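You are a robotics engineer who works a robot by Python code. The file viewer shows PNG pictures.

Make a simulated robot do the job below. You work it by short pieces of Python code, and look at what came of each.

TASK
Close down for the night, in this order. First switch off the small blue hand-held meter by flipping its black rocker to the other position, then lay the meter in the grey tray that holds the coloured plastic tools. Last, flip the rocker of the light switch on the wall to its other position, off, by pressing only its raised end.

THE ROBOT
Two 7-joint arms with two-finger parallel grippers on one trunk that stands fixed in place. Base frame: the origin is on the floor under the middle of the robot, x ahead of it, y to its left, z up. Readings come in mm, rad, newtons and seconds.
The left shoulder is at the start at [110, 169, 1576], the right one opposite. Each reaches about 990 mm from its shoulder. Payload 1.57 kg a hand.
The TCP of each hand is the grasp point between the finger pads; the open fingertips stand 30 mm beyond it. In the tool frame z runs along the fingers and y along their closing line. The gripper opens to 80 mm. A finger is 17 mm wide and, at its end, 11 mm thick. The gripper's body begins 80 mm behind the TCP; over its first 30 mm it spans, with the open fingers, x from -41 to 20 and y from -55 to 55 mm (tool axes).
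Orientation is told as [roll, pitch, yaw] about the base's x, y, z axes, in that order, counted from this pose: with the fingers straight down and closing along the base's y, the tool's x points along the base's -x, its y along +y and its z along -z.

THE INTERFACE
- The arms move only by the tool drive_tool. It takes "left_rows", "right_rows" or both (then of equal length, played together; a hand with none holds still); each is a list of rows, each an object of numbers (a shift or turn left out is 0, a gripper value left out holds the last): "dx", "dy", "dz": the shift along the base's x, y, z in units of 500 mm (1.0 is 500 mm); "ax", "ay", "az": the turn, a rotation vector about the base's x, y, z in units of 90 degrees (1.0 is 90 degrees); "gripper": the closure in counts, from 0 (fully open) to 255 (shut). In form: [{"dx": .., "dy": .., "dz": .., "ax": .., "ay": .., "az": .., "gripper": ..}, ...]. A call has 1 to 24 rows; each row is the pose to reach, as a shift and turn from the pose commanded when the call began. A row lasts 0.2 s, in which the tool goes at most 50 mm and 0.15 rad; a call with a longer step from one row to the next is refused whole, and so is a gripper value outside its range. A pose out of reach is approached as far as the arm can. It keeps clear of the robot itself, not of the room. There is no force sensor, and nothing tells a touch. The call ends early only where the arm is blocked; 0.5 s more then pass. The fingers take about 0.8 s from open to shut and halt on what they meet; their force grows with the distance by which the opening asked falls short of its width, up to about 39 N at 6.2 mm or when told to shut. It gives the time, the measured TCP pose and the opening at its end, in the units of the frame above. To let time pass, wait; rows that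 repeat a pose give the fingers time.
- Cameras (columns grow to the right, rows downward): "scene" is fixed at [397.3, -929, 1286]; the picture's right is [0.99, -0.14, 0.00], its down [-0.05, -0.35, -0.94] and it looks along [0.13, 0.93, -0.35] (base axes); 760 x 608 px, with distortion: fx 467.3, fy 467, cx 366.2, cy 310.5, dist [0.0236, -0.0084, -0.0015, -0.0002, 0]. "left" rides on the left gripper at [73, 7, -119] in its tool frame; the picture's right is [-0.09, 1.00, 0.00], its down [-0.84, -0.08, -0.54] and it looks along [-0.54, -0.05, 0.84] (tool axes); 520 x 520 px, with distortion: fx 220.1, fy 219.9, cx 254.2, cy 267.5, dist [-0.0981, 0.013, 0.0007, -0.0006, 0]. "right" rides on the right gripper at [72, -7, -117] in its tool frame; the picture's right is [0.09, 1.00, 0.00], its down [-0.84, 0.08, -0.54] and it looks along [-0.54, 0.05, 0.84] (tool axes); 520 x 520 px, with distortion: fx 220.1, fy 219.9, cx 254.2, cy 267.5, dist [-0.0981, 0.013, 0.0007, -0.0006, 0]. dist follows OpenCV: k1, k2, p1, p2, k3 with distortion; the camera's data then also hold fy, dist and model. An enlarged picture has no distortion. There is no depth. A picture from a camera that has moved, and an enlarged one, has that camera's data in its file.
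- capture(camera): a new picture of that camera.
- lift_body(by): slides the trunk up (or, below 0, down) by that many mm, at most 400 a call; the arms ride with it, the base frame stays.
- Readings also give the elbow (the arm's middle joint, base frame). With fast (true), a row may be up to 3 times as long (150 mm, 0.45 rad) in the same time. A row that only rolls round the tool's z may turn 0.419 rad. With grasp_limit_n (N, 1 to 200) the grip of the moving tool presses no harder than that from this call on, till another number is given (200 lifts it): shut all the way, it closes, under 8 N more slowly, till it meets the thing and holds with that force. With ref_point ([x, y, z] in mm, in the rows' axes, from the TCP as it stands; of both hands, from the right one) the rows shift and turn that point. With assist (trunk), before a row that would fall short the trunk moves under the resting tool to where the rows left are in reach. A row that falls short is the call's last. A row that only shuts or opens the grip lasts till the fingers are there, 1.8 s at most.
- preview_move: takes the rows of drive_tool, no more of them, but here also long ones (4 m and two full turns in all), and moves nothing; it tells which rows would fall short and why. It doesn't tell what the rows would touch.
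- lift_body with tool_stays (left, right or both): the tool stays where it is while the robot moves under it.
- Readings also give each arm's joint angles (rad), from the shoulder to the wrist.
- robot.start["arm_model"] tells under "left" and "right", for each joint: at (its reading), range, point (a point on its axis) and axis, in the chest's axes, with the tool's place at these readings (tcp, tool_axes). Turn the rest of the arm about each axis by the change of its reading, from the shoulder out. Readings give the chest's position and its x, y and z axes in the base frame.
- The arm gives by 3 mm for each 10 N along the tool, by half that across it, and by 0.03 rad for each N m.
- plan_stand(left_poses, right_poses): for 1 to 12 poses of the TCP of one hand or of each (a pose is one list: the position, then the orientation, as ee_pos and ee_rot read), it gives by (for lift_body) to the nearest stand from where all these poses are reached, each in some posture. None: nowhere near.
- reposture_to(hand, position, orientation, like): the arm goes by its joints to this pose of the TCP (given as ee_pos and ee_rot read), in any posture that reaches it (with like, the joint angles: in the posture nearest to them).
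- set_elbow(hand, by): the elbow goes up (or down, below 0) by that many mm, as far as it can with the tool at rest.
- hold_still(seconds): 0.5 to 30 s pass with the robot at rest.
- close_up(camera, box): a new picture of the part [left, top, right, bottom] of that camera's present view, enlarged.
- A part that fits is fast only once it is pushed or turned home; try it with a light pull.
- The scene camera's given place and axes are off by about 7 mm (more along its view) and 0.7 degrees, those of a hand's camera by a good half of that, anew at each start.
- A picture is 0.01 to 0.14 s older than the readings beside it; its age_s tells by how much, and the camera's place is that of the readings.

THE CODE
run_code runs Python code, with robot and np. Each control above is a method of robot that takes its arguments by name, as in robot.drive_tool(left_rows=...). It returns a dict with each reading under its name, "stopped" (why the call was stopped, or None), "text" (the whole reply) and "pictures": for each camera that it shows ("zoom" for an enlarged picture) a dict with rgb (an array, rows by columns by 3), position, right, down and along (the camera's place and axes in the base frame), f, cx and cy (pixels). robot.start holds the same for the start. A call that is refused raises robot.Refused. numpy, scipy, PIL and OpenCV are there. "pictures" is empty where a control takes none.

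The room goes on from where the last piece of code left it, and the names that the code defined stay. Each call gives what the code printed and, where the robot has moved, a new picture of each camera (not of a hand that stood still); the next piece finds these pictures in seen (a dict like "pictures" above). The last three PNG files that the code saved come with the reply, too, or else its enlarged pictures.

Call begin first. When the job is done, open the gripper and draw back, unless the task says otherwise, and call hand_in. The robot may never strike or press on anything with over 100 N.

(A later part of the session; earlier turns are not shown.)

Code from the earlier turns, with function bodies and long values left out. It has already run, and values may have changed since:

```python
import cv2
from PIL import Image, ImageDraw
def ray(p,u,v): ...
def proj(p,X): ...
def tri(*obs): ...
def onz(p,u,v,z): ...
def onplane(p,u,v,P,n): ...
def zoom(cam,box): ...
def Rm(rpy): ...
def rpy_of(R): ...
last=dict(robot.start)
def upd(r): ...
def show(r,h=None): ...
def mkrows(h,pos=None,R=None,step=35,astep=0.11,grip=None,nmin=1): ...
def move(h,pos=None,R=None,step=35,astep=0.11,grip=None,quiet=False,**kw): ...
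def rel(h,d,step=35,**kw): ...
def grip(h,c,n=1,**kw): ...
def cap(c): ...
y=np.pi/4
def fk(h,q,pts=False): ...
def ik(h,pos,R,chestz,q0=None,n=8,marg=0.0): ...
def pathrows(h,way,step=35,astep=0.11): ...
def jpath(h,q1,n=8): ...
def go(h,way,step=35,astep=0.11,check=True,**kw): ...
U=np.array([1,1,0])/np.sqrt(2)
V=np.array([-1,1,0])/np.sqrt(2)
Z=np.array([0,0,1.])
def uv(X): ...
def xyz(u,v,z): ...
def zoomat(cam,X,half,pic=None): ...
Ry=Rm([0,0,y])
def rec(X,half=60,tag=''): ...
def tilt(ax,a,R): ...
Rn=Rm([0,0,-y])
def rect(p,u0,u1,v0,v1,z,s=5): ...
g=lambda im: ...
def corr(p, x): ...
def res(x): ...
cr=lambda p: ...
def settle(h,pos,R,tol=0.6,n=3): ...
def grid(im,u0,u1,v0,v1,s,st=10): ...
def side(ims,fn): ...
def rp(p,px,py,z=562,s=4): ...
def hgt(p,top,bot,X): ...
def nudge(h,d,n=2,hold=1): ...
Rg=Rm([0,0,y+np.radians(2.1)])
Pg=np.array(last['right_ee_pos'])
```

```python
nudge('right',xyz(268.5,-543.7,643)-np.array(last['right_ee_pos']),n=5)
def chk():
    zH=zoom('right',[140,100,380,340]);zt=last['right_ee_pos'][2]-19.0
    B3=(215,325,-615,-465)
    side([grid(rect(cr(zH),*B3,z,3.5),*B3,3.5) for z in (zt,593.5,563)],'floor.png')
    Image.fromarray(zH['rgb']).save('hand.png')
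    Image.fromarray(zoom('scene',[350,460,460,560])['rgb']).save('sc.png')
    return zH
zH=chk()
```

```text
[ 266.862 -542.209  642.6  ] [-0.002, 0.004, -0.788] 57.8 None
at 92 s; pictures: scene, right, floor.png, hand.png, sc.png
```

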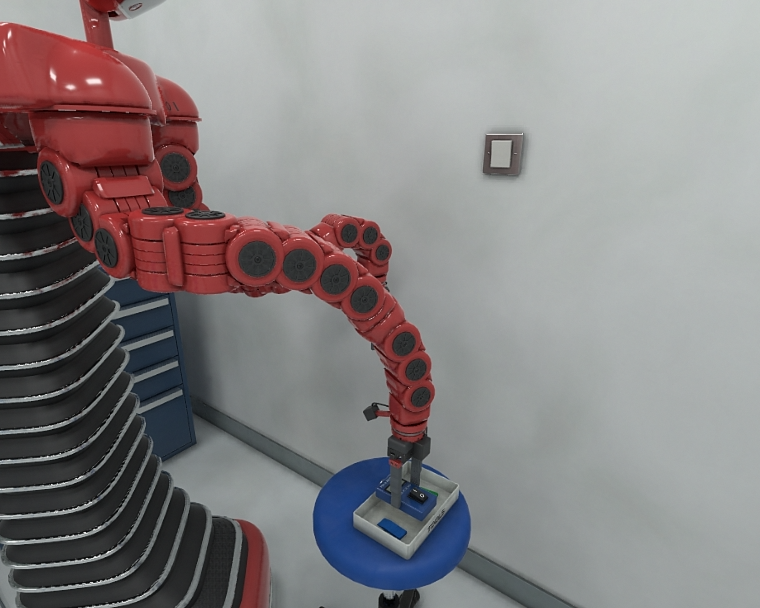

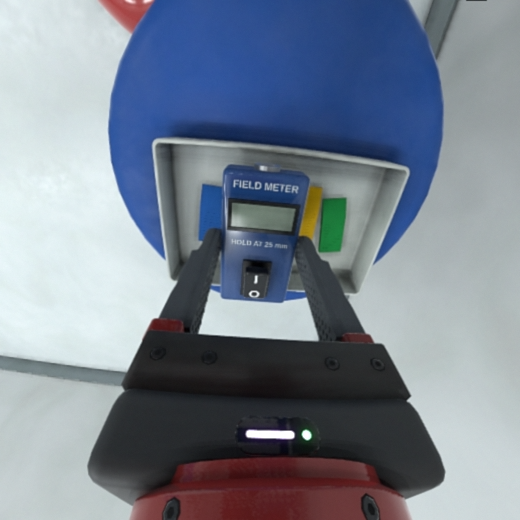

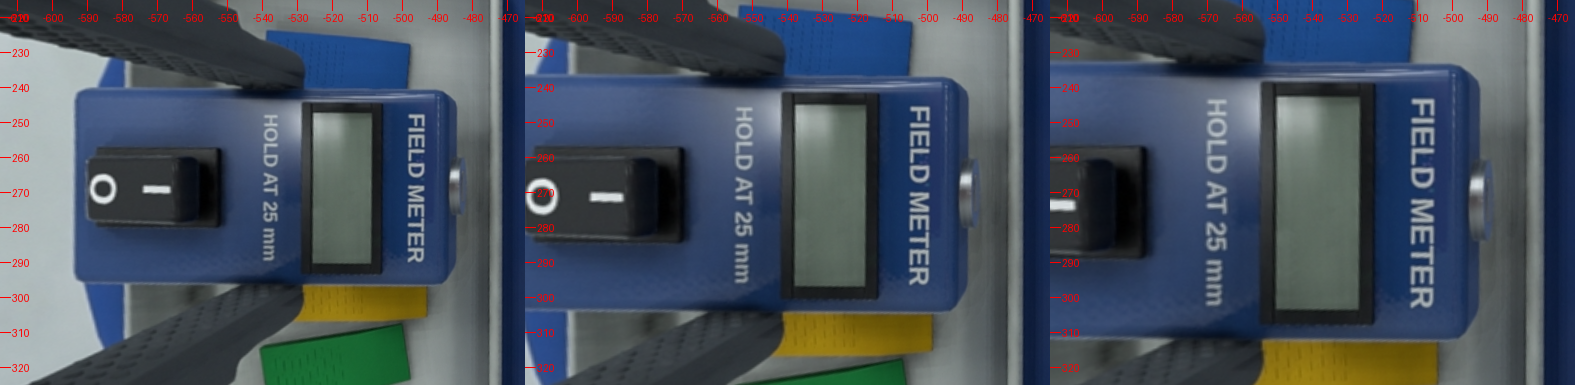

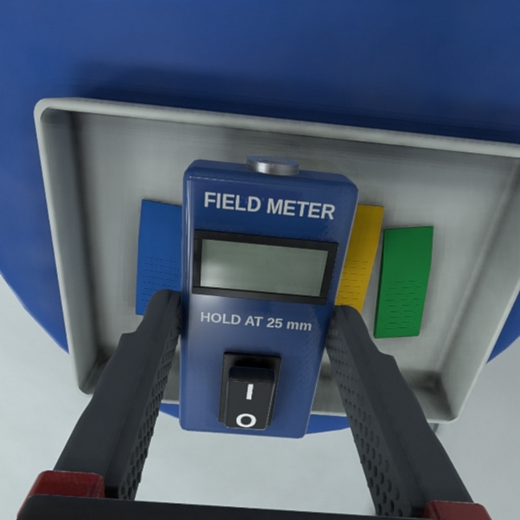

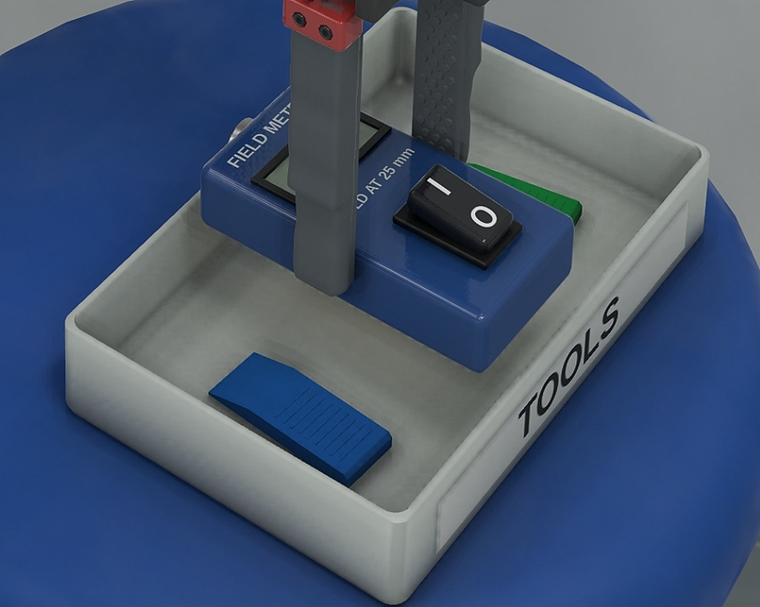

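```python
nudge('right',-1.5*V+0.5*U)
nudge('right',[0,0,-27],n=9)
zH=chk()
```

```text
[ 266.862 -542.634  642.4  ] [-0.003, 0.004, -0.788] 57.8 None
[ 268.206 -544.119  615.3  ] [-0.002, 0.004, -0.788] 57.8 None
at 95 s; pictures: scene, right, floor.png, hand.png, sc.png
```

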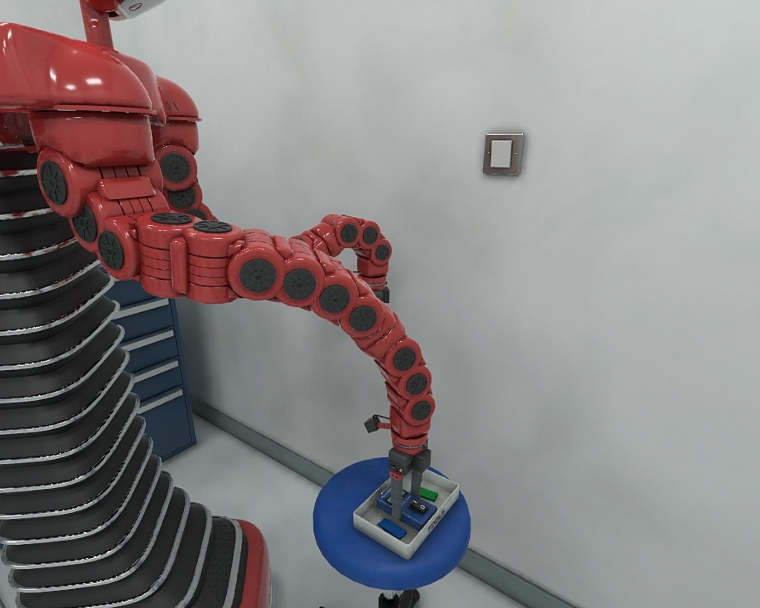

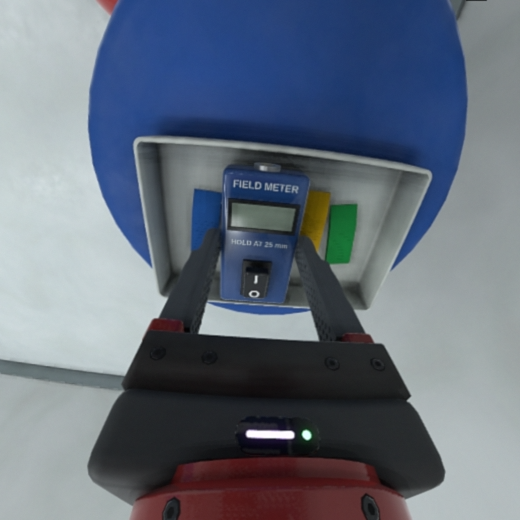

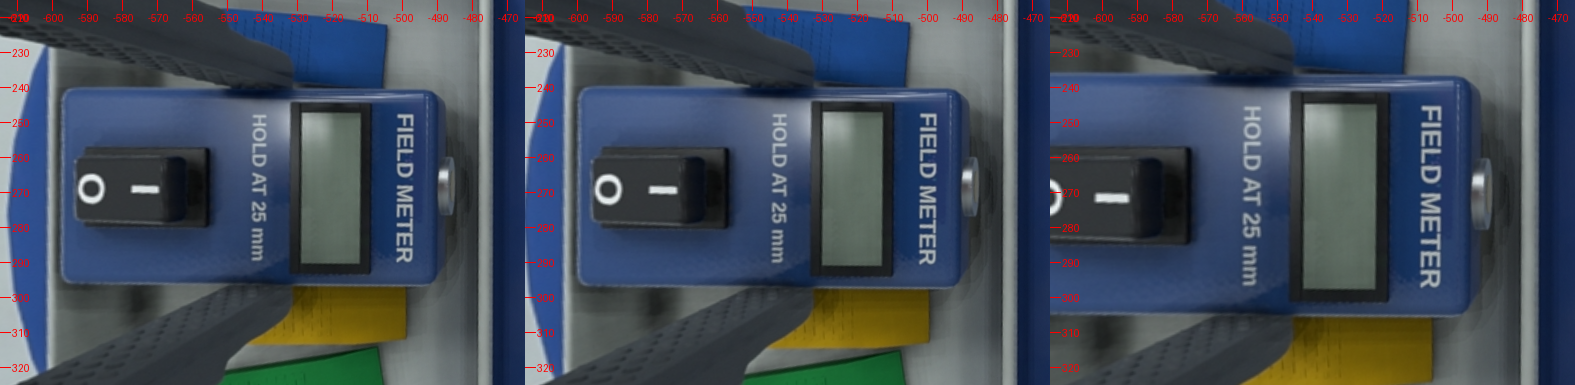

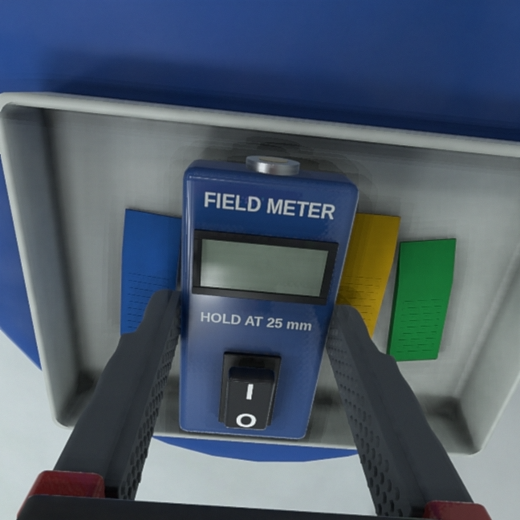

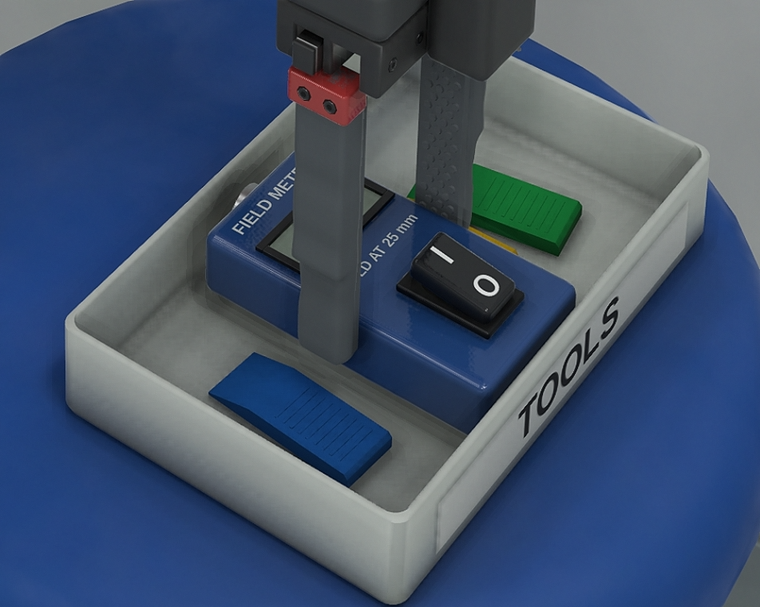

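```python
nudge('right',[0,0,-7]+0.5*V,n=4)
for k in range(3):
    z0=last['right_ee_pos'][2]
    nudge('right',[0,0,-2],n=2)
    if last['right_ee_pos'][2]<604.8 or (z0-last['right_ee_pos'][2]<0.6 and k>0): break
zH=chk()
```

```text
[ 268.63  -542.139  609.3  ] [-0.002, 0.004, -0.788] 57.8 None
[ 268.276 -543.624  606.3  ] [-0.002, 0.004, -0.788] 57.8 None
[ 268.842 -543.624  606.4  ] [0.0, 0.002, -0.788] 57.8 None
at 98 s; pictures: scene, right, floor.png, hand.png, sc.png
```

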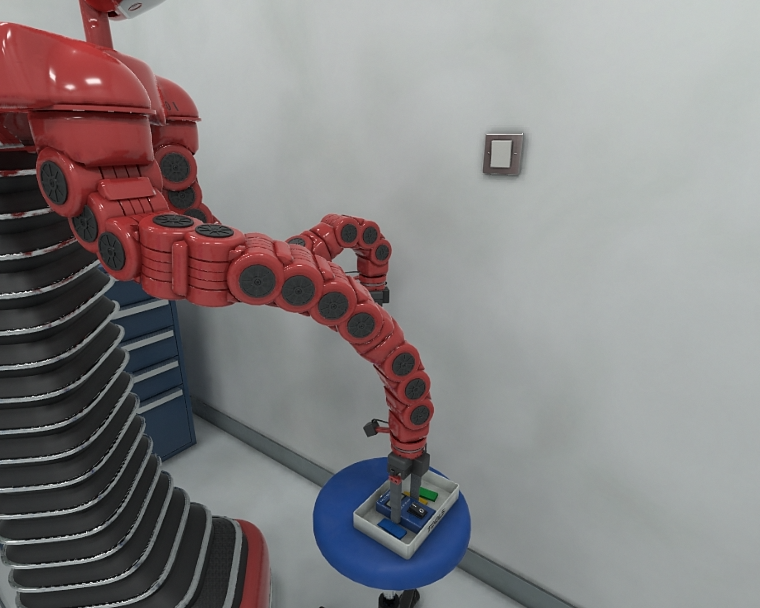

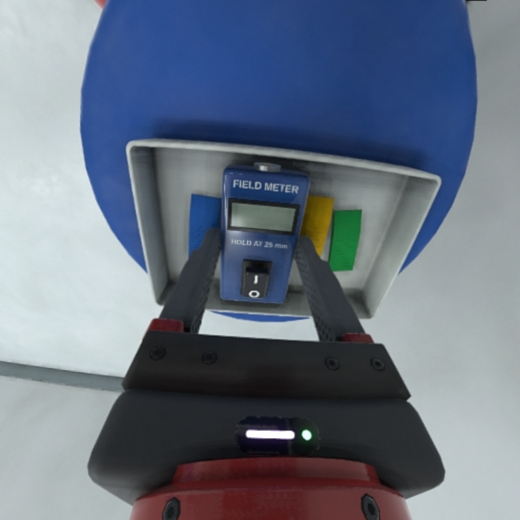

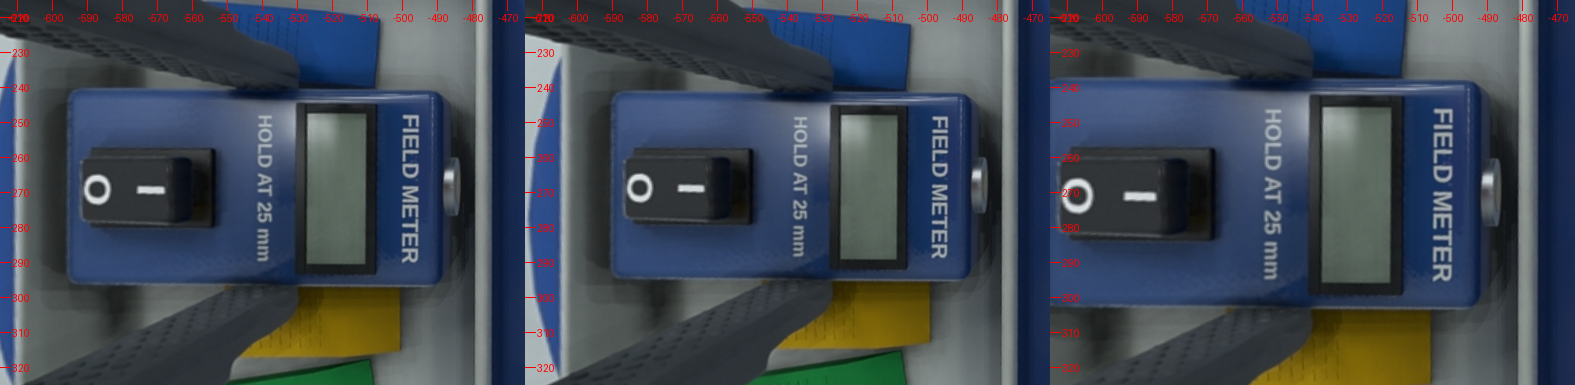

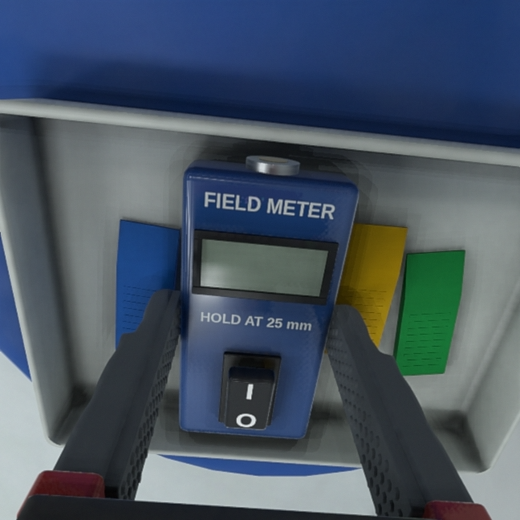

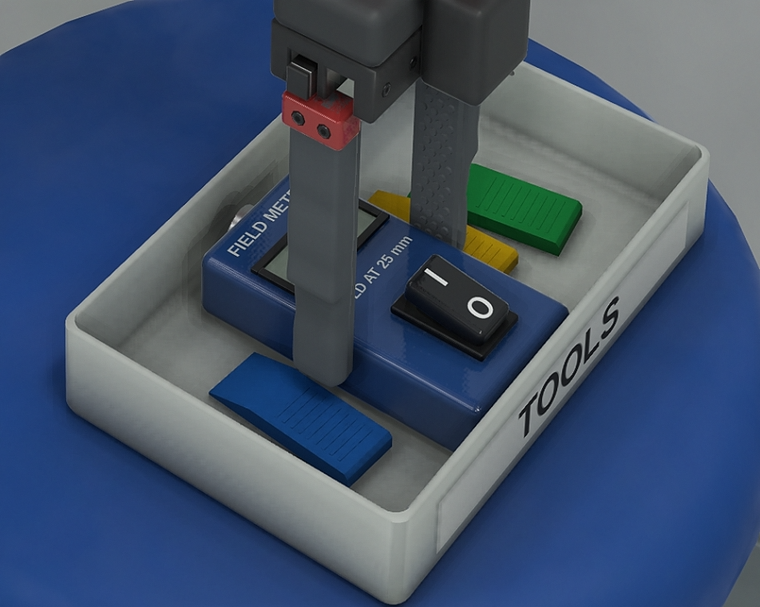

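```python
grip('right',30,n=2)
if last['right_opening']>66:
    r=rel('right',[0,0,66],step=10)
    r=go('right',[(xyz(275,-615,675),Rn)])
    zE=zoom('right',[130,10,390,270]);z2=zoom('scene',[345,455,465,565])
```

```text
right pos [573.7, -194.1, 603.0] rot [-0.002, 0.004, -0.788] open 70.6 q [0.639, 0.457, -0.379, -0.192, -0.218, -0.222, 1.07] elb [468.0, -226.2, 1017.6]
t 98.7 stopped None chest [3.3, -0.9, 1218.8]
right pos [574.0, -193.6, 671.1] rot [0.0, 0.002, -0.788] open 70.6 q [0.845, 0.541, -0.581, -0.218, 0.075, -0.239, 1.049] elb [459.4, -225.0, 1079.0]
t 100.6 stopped None chest [3.2, -0.6, 1217.9]
right pos [629.5, -241.2, 672.8] rot [0.0, 0.005, -0.781] open 70.6 q [0.719, 0.473, -0.382, -0.117, -0.12, -0.333, 0.887] elb [479.7, -258.4, 1052.4]
t 101.8 stopped None chest [3.5, -0.8, 1217.9]
at 102 s; pictures: scene, right, 195_zoom.png, 196_zoom.png
```

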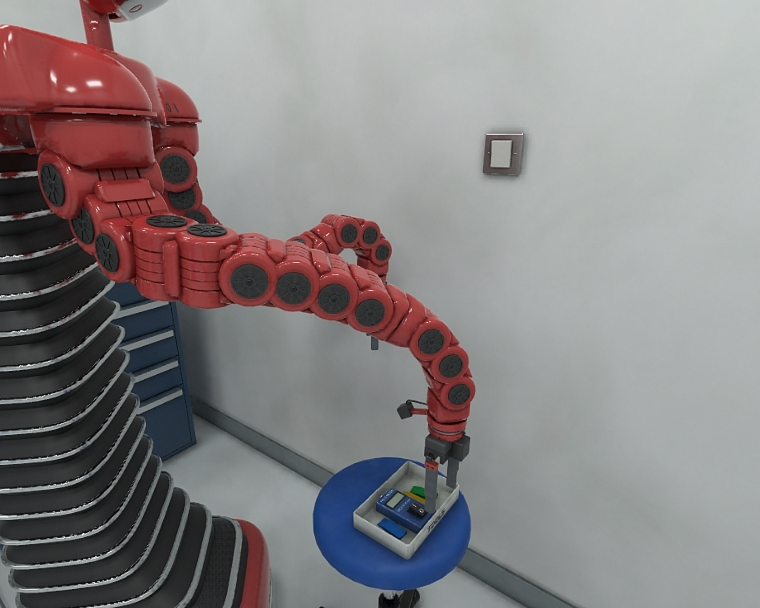

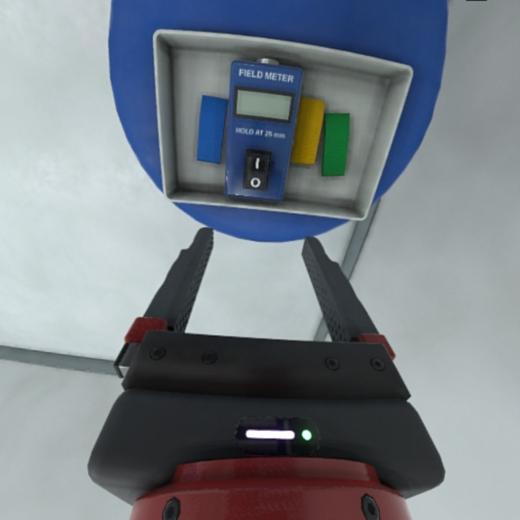

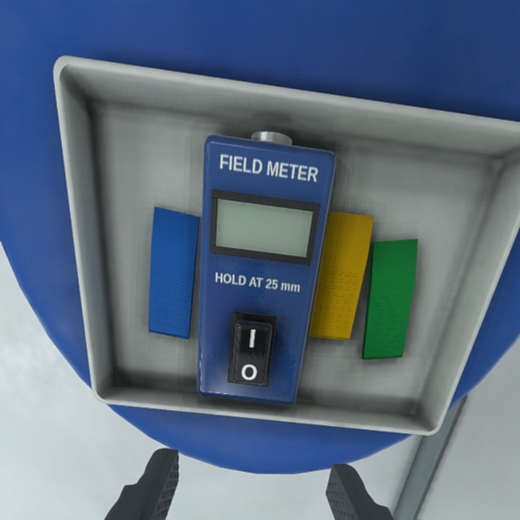

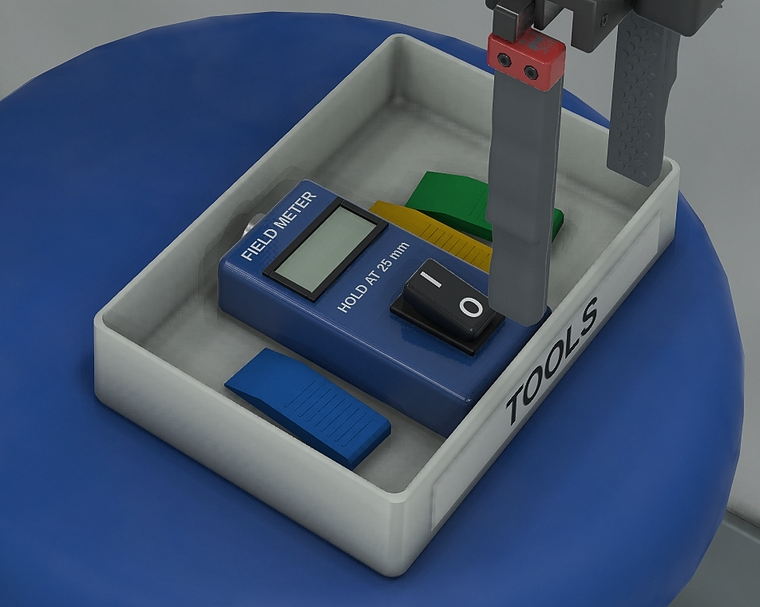

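```python
r=upd(robot.lift_body(by=260));show(r)
def Rtool(zdir,xdir):
    z=np.array(zdir,float);z/=np.linalg.norm(z);x=np.array(xdir,float);x=x-z*(x@z);x/=np.linalg.norm(x)
    return np.stack([x,np.cross(z,x),z],1)
Rw=Rtool(U,-Z);print(rpy_of(Rw))
Rw2=tilt(V,-1.2,Ry);print(Rw2[:,2])
for R in (Rw,Rw2):
    print(robot.plan_stand(right_poses=[[float(a) for a in list(xyz(u,-510,1243))+list(rpy_of(R))] for u in (550,600,650)])['text'])
for R in (Rw,Rw2):
    rr=pathrows('right',[([680,-230,1000],Ry),(xyz(520,-560,1230),R)],step=100,astep=0.25)
    print(len(rr),robot.preview_move(right_rows=rr)['text'])
```

```text
left pos [559.1, 180.2, 1069.6] rot [0.002, 0.001, 0.001] open 80.1 q [0.517, 0.166, -0.641, 0.384, -1.265, -0.684, -0.476] elb [389.0, 91.3, 1288.5]
right pos [629.4, -241.8, 933.6] rot [-0.001, 0.003, -0.781] open 70.6 q [0.723, 0.463, -0.38, -0.108, -0.15, -0.335, 0.894] elb [481.4, -255.6, 1310.7]
t 105.5 stopped None chest [3.3, 0.5, 1481.6]
solution.py:74: UserWarning: Gimbal lock detected. Setting third angle to zero since it is not possible to uniquely determine all angles.
[ 0.785 -1.571  0.   ]
[ 0.659  0.659 -0.362]
by: -100.0
by: -100.0
14 every row is in reach
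12 every row is in reach
at 106 s; pictures: scene, right, left
```

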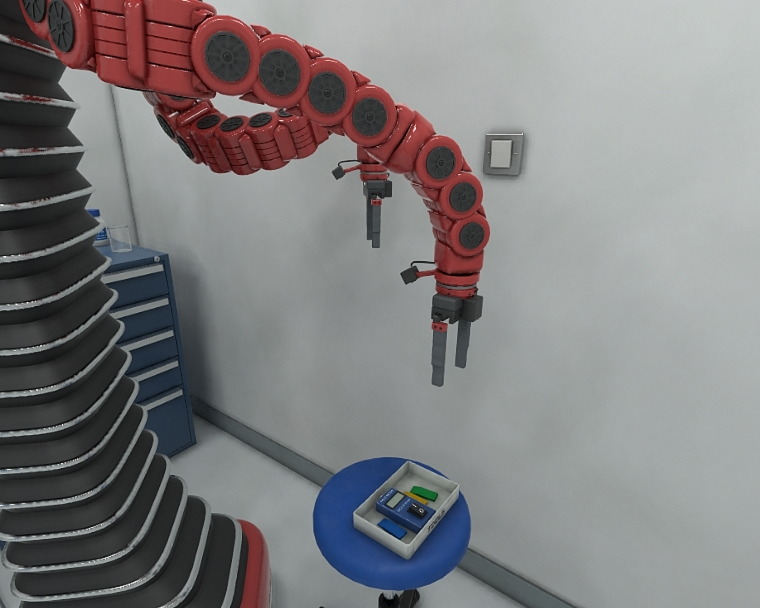

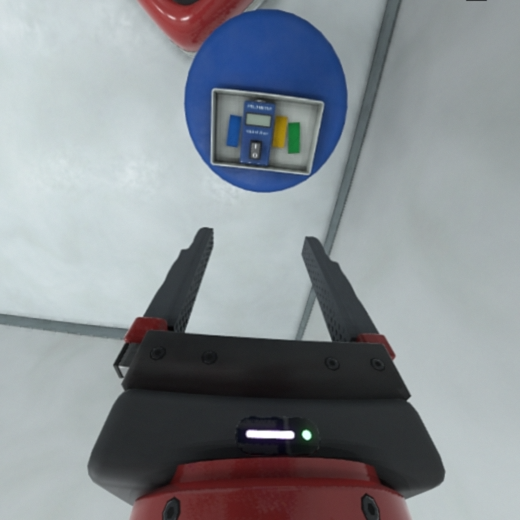

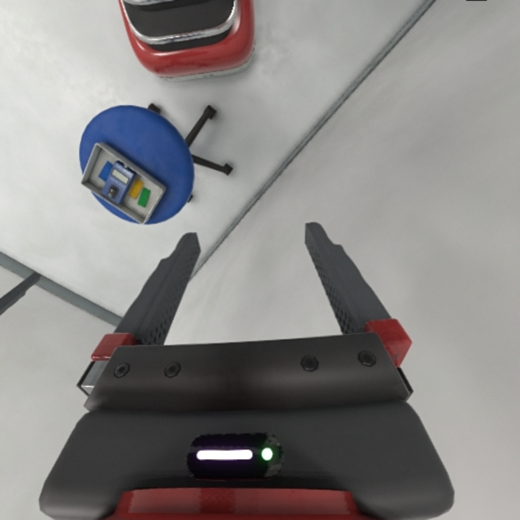

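```python
Rw3=tilt(V,-1.40,Ry)
r=go('right',[([680,-230,1000],Ry)])
r=go('right',[(xyz(520,-560,1280),Rw3)],step=25,astep=0.09)
SW=xyz(675,-510,1243)
W1=cap('right');zW1=zoomat('right',SW,55,W1)
```

```text
right pos [680.8, -229.1, 1001.0] rot [0.001, 0.0, 0.787] open 70.6 q [0.572, 0.461, -0.307, -0.019, -0.11, -0.445, -0.726] elb [496.0, -242.8, 1331.2]
t 109.9 stopped None chest [3.2, 0.5, 1481.7]
right pos [762.3, -29.6, 1278.8] rot [0.036, -1.404, 0.744] open 70.6 q [0.752, 0.18, -0.588, 0.311, 0.241, -0.435, -1.103] elb [404.6, -156.3, 1258.3]
t 114.5 stopped None chest [4.3, 0.8, 1473.1]
at 114 s; pictures: scene, right, 209_zoom.png
```

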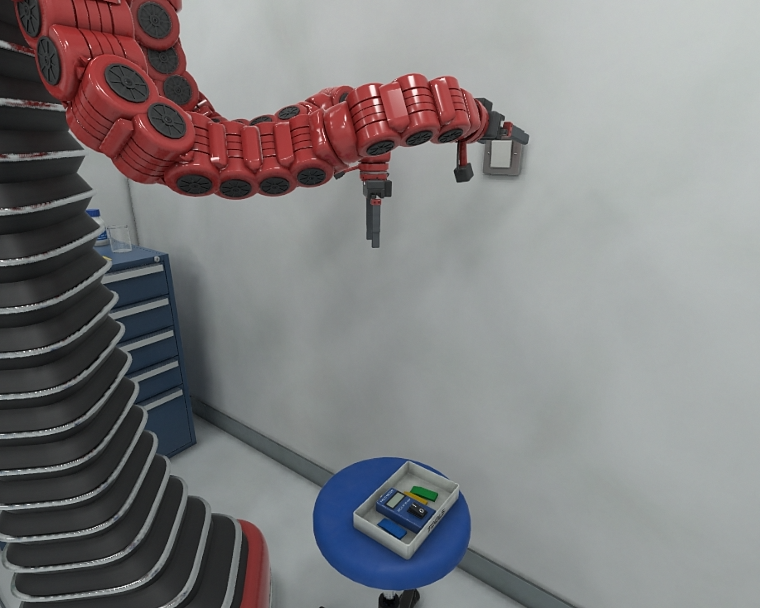

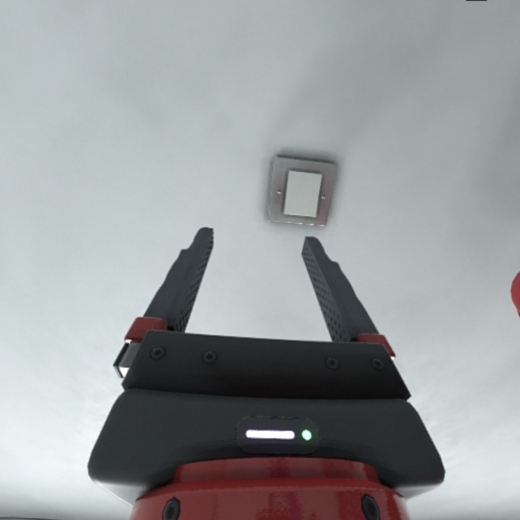

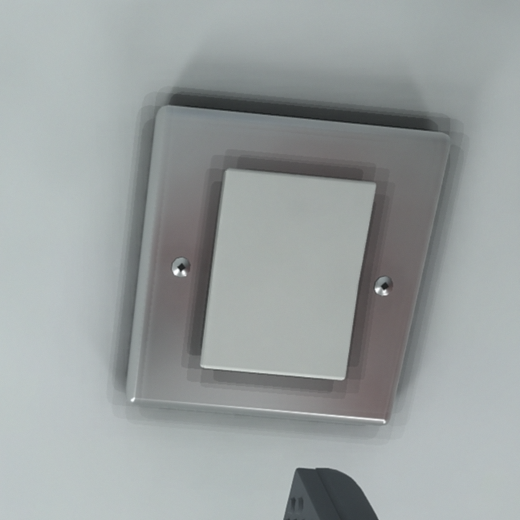

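```python
r=go('right',[(xyz(580,-620,1315),tilt(Z,0.6,Rw3))],step=25,astep=0.09)
W2=cap('right');zW2=zoomat('right',SW,55,W2)
r=go('right',[(xyz(570,-510,1390),tilt(V,-1.2,Ry))],step=25,astep=0.09)
W3=cap('right');zW3=zoomat('right',SW,65,W3)
```

```text
NOT MOVED right hand would fall short: row 5, 6, 7 (row 5: the arm can't take that pose from this posture; short by 9.0 mm and 0.052 rad; no clear posture reaches the last pose from here; it does with the tool turned by [-0.017, -0.087, -0.524] rad about the base axes; with assist the robot looks for a place from which the rows are in reach)
right pos [761.7, 43.1, 1392.2] rot [-0.014, -1.199, 0.802] open 70.6 q [0.435, 0.33, -0.497, 0.347, 0.086, -0.506, -0.569] elb [447.3, -124.7, 1352.3]
t 116.6 stopped None chest [3.8, 0.2, 1479.6]
at 117 s; pictures: scene, right, 213_zoom.png, 217_zoom.png
```

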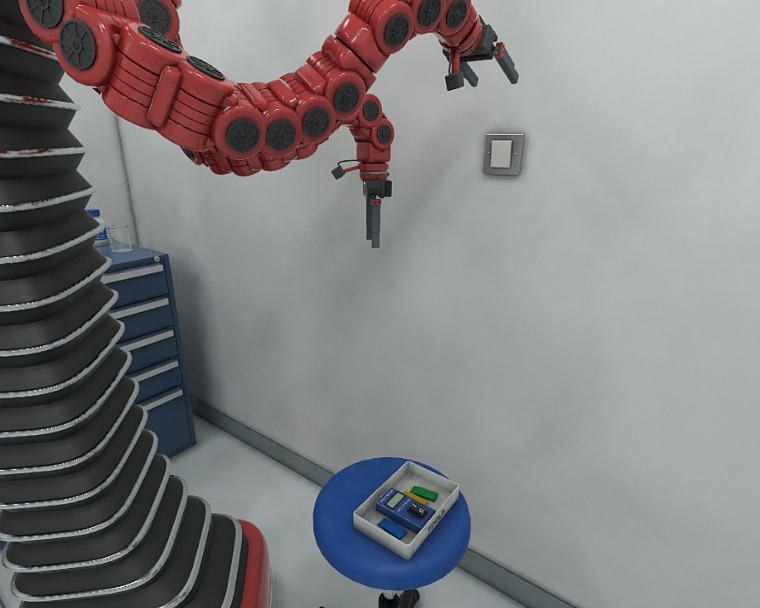

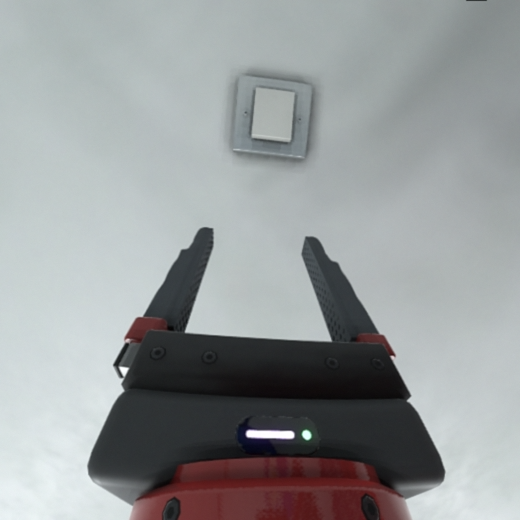

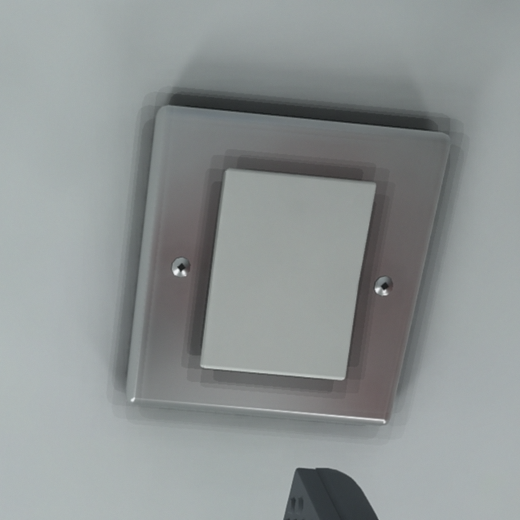

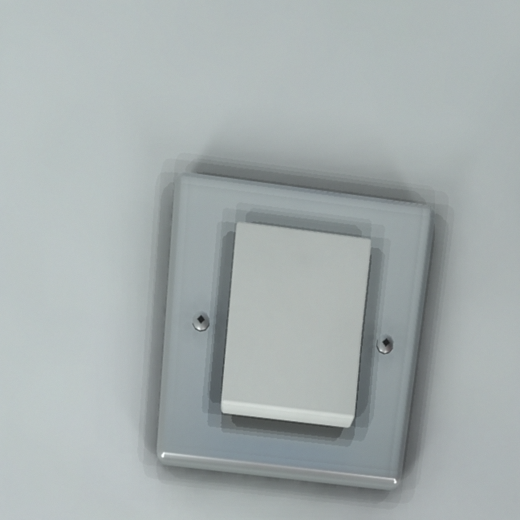

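```python
cs={'botR':((226,169),(237,222)),'botL':((376,182),(371,238)),'topR':((201,367),(222,402)),'topL':((345,379),(355,416)),'screwR':((181,267),(200,319)),'screwL':((384,286),(386,342))}
for n,(a,b) in cs.items():
    X,e=tri((cr(zW1),*a),(cr(zW3),*b));print(n,uv(X),e)
SW=xyz(680,-505,1245)
r=go('right',[(xyz(590,-690,1310),Rw3)],step=25,astep=0.09)
W2=cap('right');zW2=zoomat('right',SW,50,W2)
```

```text
botR [ 686.202 -521.378 1213.667] [0.154 0.154]
botL [ 685.969 -477.86  1213.446] [0.025 0.025]
topR [ 679.511 -521.733 1268.622] [0.335 0.335]
topL [ 678.746 -477.876 1268.51 ] [0.17 0.17]
screwR [ 688.166 -530.776 1241.319] [0.066 0.066]
screwL [ 688.235 -468.684 1241.546] [0.106 0.106]
NOT MOVED right hand would fall short: row 9 (row 9: the arm can't take that pose from this posture; short by 16.0 mm and 0.017 rad; no clear posture reaches the last pose from here; it does with the tool turned by [-0.035, -0.035, -0.262] rad about the base axes; with assist the robot looks for a place from which the rows are in reach)
at 117 s; pictures: scene, 221_zoom.png
```

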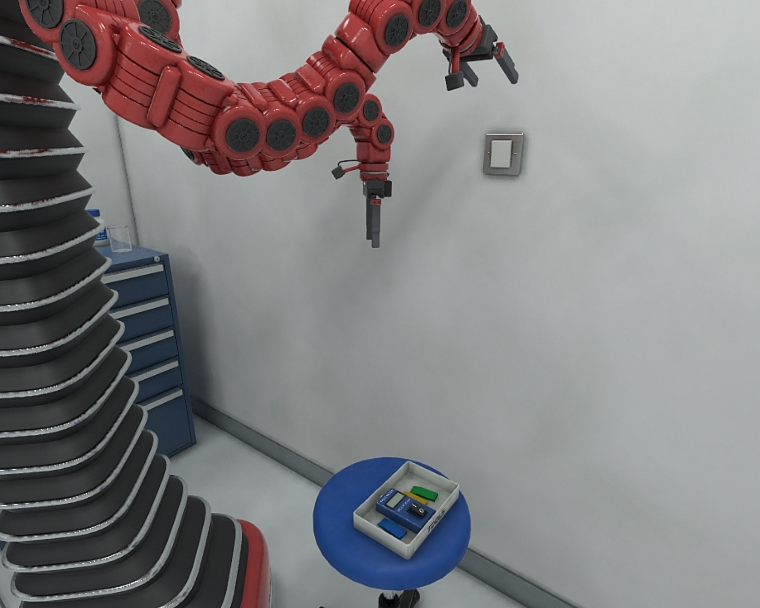

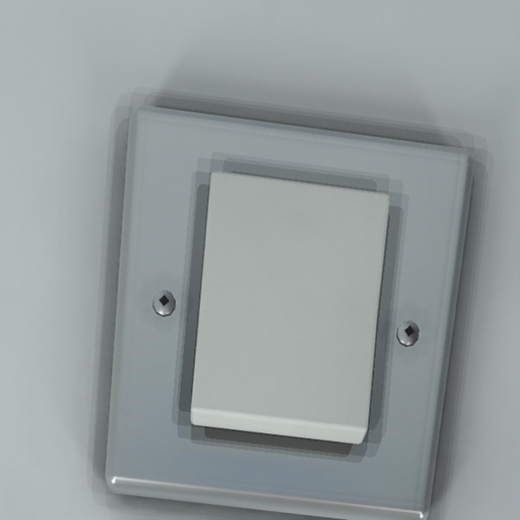

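```python
r=go('right',[(xyz(595,-650,1310),tilt(Z,-0.05,Rw3))],step=25,astep=0.09)
SW=xyz(684,-500,1241)
W2=cap('right');zW2=zoomat('right',SW,45,W2)
```

```text
right pos [883.9, -39.5, 1308.5] rot [0.005, -1.404, 0.732] open 70.6 q [0.387, 0.428, -0.204, 0.101, 1.084, -0.269, -1.208] elb [503.5, -223.8, 1332.9]
t 118.5 stopped None chest [4.9, -0.9, 1478.4]
at 119 s; pictures: scene, right, 226_zoom.png
```

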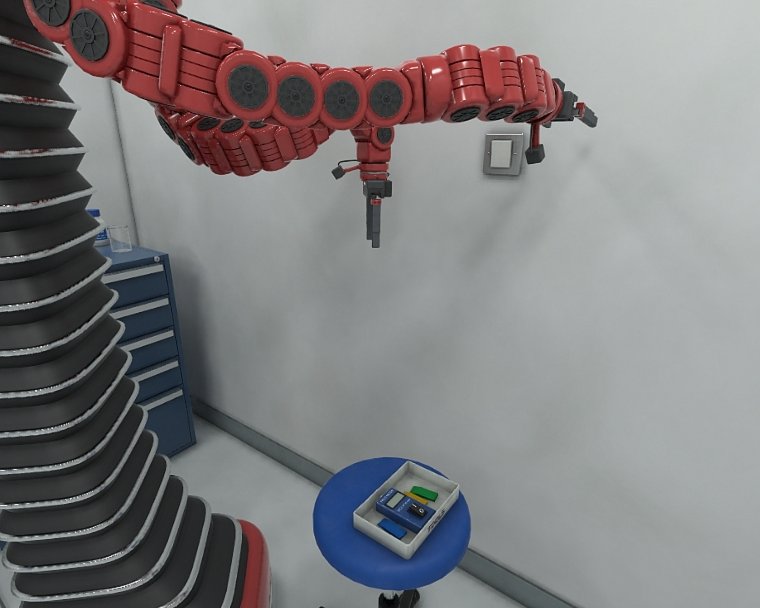

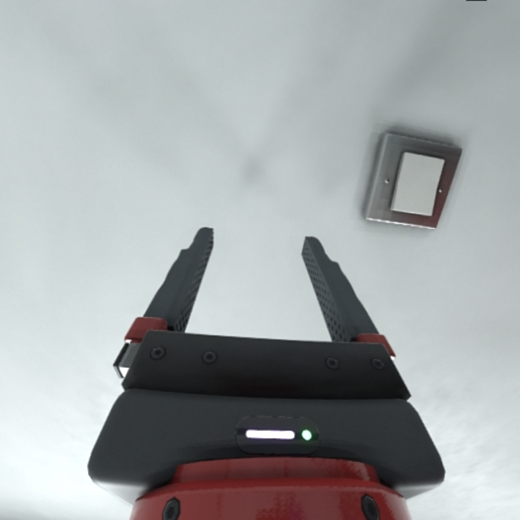

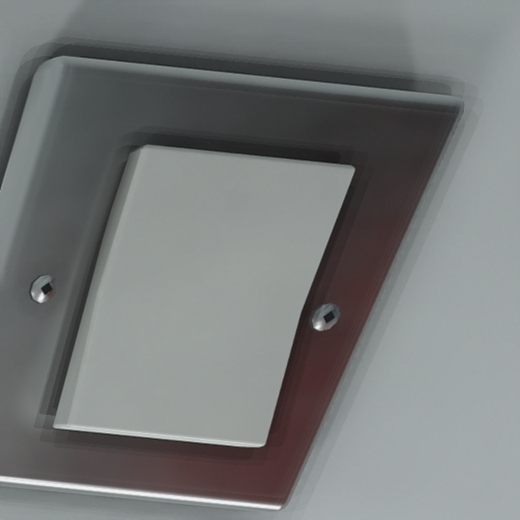

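```python
c3={'botR':(147,146),'botL':(355,166),'topR':(69,428),'topL':(266,444),'screwR':(46,288),'screwL':(329,317)}
for n,(a,b) in cs.items():
    X,e=tri((cr(zW1),*a),(cr(zW3),*b),(cr(zW2),*c3[n]));X2,e2=tri((cr(zW1),*a),(cr(zW2),*c3[n]));print(n,uv(X),e,uv(X2))
for q in [(355,168),(328,240),(303,310),(285,378),(267,440)]:
    print(uv(onplane(cr(zW2),*q,xyz(680,-478,1240),V)))
def rectv(p,u0,u1,z0,z1,v,s=8):
    us=np.arange(u0,u1,1/s);zs_=np.arange(z1,z0,-1/s)
    UU,ZZ=np.meshgrid(us,zs_)
    X=UU[...,None]*U+v*V+ZZ[...,None]*Z
    q=proj(p,X.reshape(-1,3)).reshape(len(zs_),len(us),2).astype(np.float32)
    return cv2.remap(np.ascontiguousarray(p['rgb']),q[...,0],q[...,1],cv2.INTER_LINEAR)
side([Image.fromarray(rectv(cr(zW2),660,710,1200,1282,v)) for v in (-522,-478)],'prof.png')
```

```text
botR [ 685.945 -521.432 1214.147] [0.448 0.393 0.74 ] [ 686.754 -521.279 1214.226]
botL [ 686.579 -477.91  1213.786] [0.404 0.621 1.001] [ 688.878 -476.871 1213.845]
topR [ 679.257 -521.848 1269.088] [0.469 0.628 0.845] [ 679.814 -521.9   1269.357]
topL [ 679.66  -477.888 1268.741] [0.13  0.662 0.773] [ 681.392 -477.184 1269.199]
screwR [ 688.571 -530.909 1241.656] [0.415 0.459 0.833] [ 690.705 -530.283 1241.88 ]
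screwL [ 688.649 -468.75  1241.908] [0.327 0.576 0.882] [ 690.406 -467.966 1242.165]
[ 687.035 -478.    1214.992]
[ 686.339 -478.    1228.377]
[ 685.303 -478.    1241.999]
[ 682.592 -478.    1255.67 ]
[ 680.472 -478.    1268.533]
at 119 s; pictures: prof.png
```

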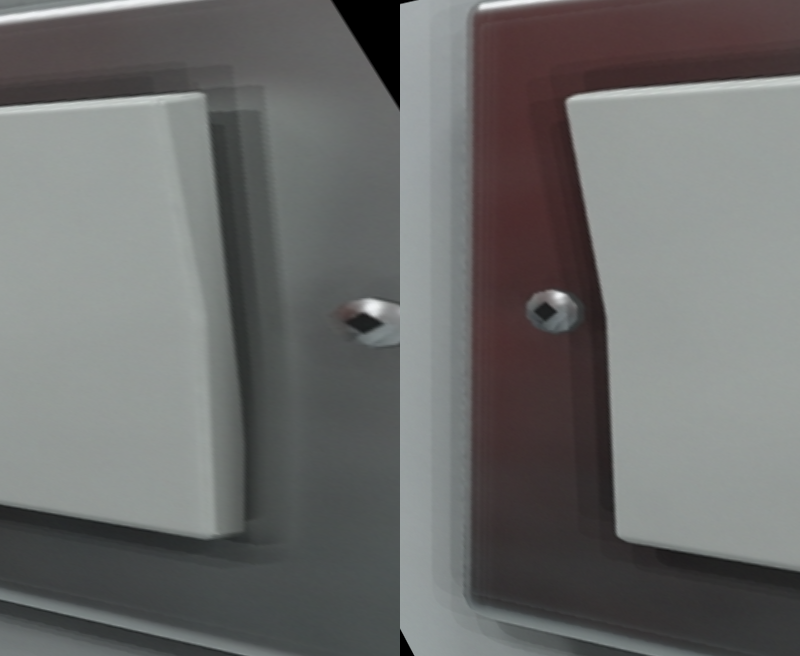

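```python
grip('right',255)
r=go('right',[(xyz(600,-500,1264),Rw3)],step=25,astep=0.09)
r=go('right',[(xyz(628,-500,1263),Rw3)],step=8)
settle('right',xyz(630,-500,1263),Rw3)
z1=zoom('right',[190,140,330,280]);z2=zoom('scene',[455,110,545,190])
```

```text
right pos [884.6, -38.9, 1308.6] rot [0.037, -1.402, 0.703] open 0.0 q [0.391, 0.428, -0.206, 0.103, 1.073, -0.269, -1.194] elb [503.2, -222.7, 1330.6]
t 121.4 stopped None chest [4.7, -0.7, 1478.4]
right pos [774.5, 70.8, 1263.4] rot [-0.028, -1.395, 0.807] open 0.0 q [0.361, 0.222, -0.408, 0.309, 0.391, -0.347, -0.956] elb [415.2, -109.1, 1242.8]
t 123.3 stopped None chest [3.6, 0.6, 1481.1]
right pos [799.9, 90.5, 1264.4] rot [0.018, -1.401, 0.766] open 0.0 q [0.384, 0.269, -0.405, 0.241, 0.468, -0.288, -0.963] elb [436.7, -115.0, 1257.9]
t 124.6 stopped None chest [4.0, 0.7, 1481.0]
settled [ 630.456 -500.632 1260.4  ] [0.001, -1.403, 0.783]
at 127 s; pictures: scene, right, 236_zoom.png, 237_zoom.png
```

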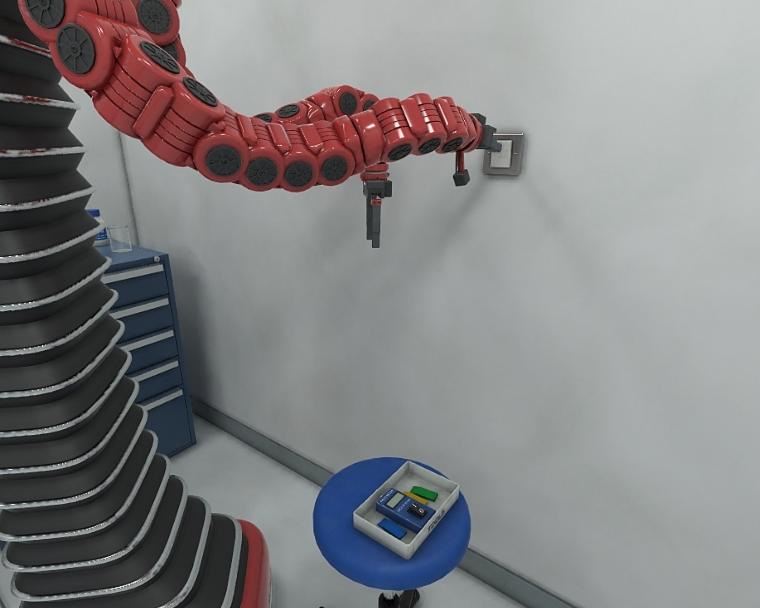

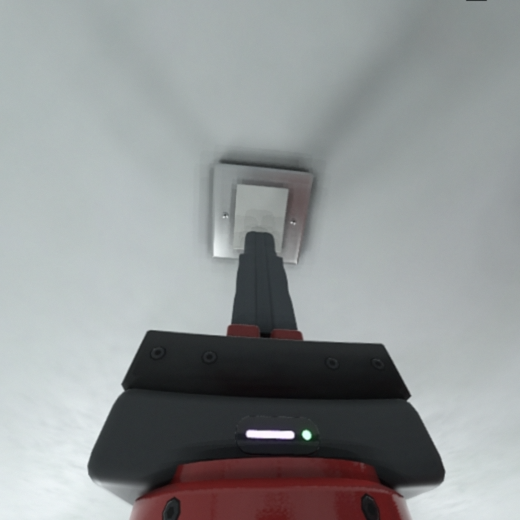

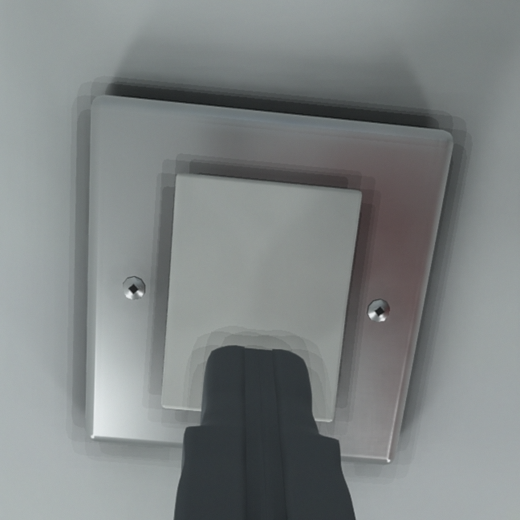

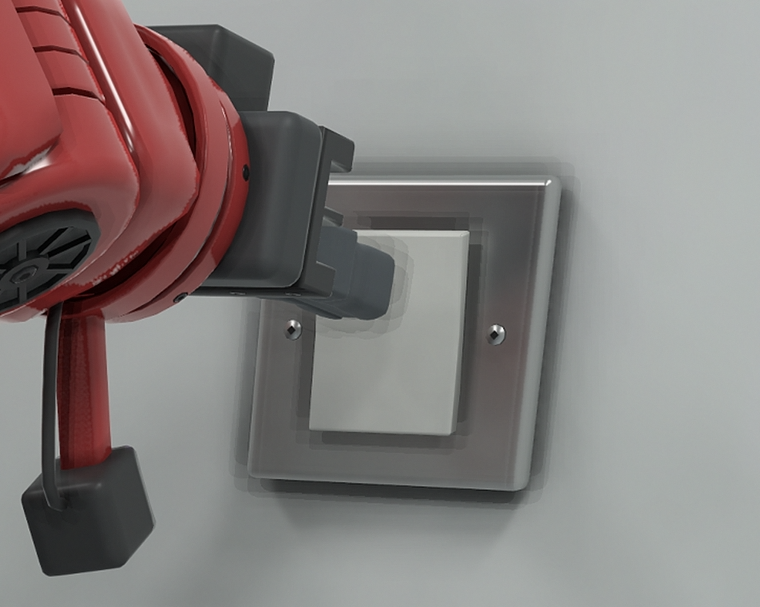

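```python
nudge('right',4*Z+4*U,n=2)
nudge('right',(645-uv(last['right_ee_pos'])[0])*U+(1264.5-last['right_ee_pos'][2])*Z,n=5)
z1=zoom('right',[190,140,330,280]);z2=zoom('scene',[465,115,541,185])
```

```text
[ 631.234 -500.137 1266.3  ] [-0.004, -1.402, 0.784] 0.0 None
[ 647.356 -499.995 1263.3  ] [0.004, -1.402, 0.78] 0.0 None
at 129 s; pictures: scene, right, 241_zoom.png, 242_zoom.png
```

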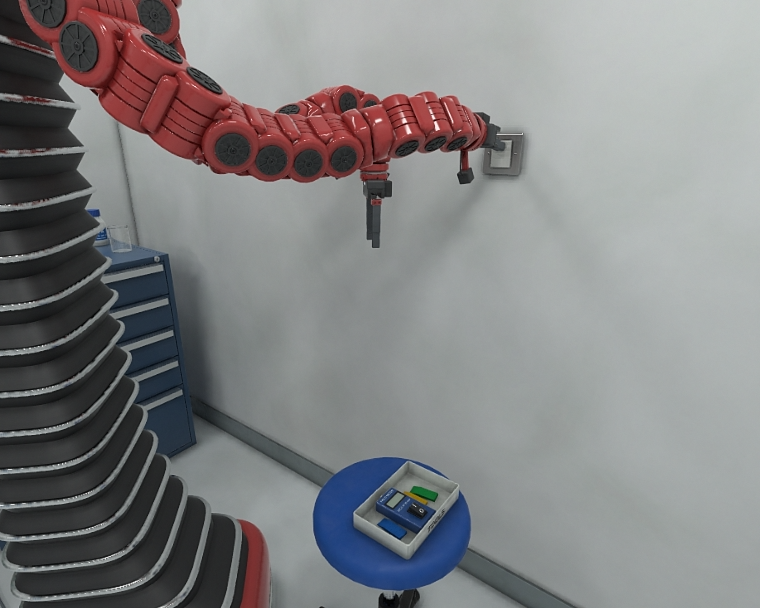

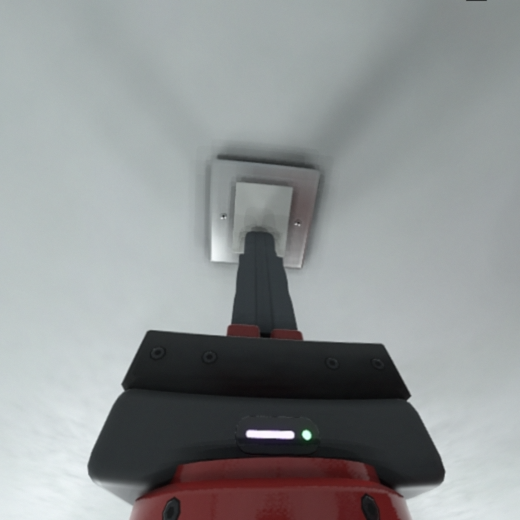

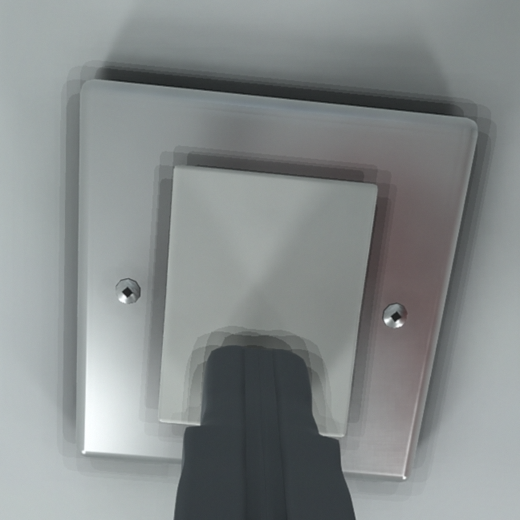

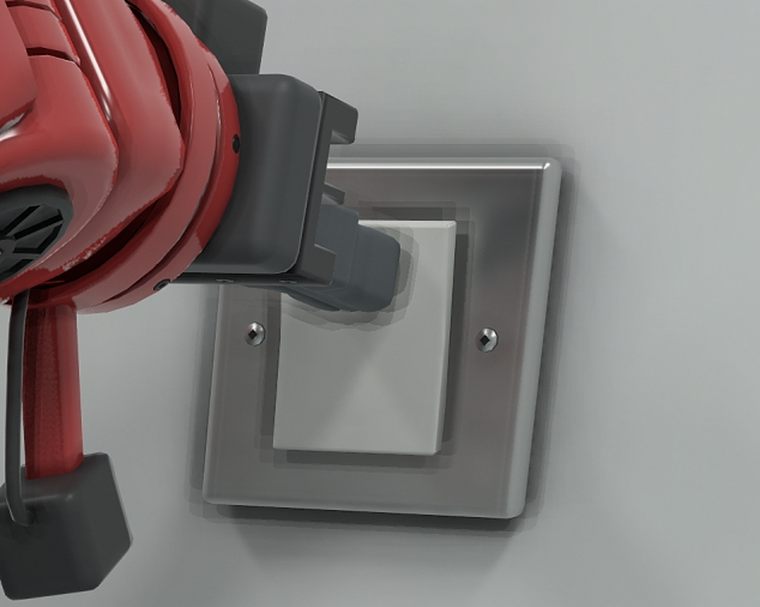

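```python
nudge('right',5.5*U+0.7*Z,n=5)
z1=zoom('right',[190,140,330,280]);z2=zoom('scene',[465,115,541,185])
```

```text
[ 652.377 -499.783 1264.9  ] [-0.005, -1.403, 0.785] 0.0 None
at 130 s; pictures: scene, right, 245_zoom.png, 246_zoom.png
```

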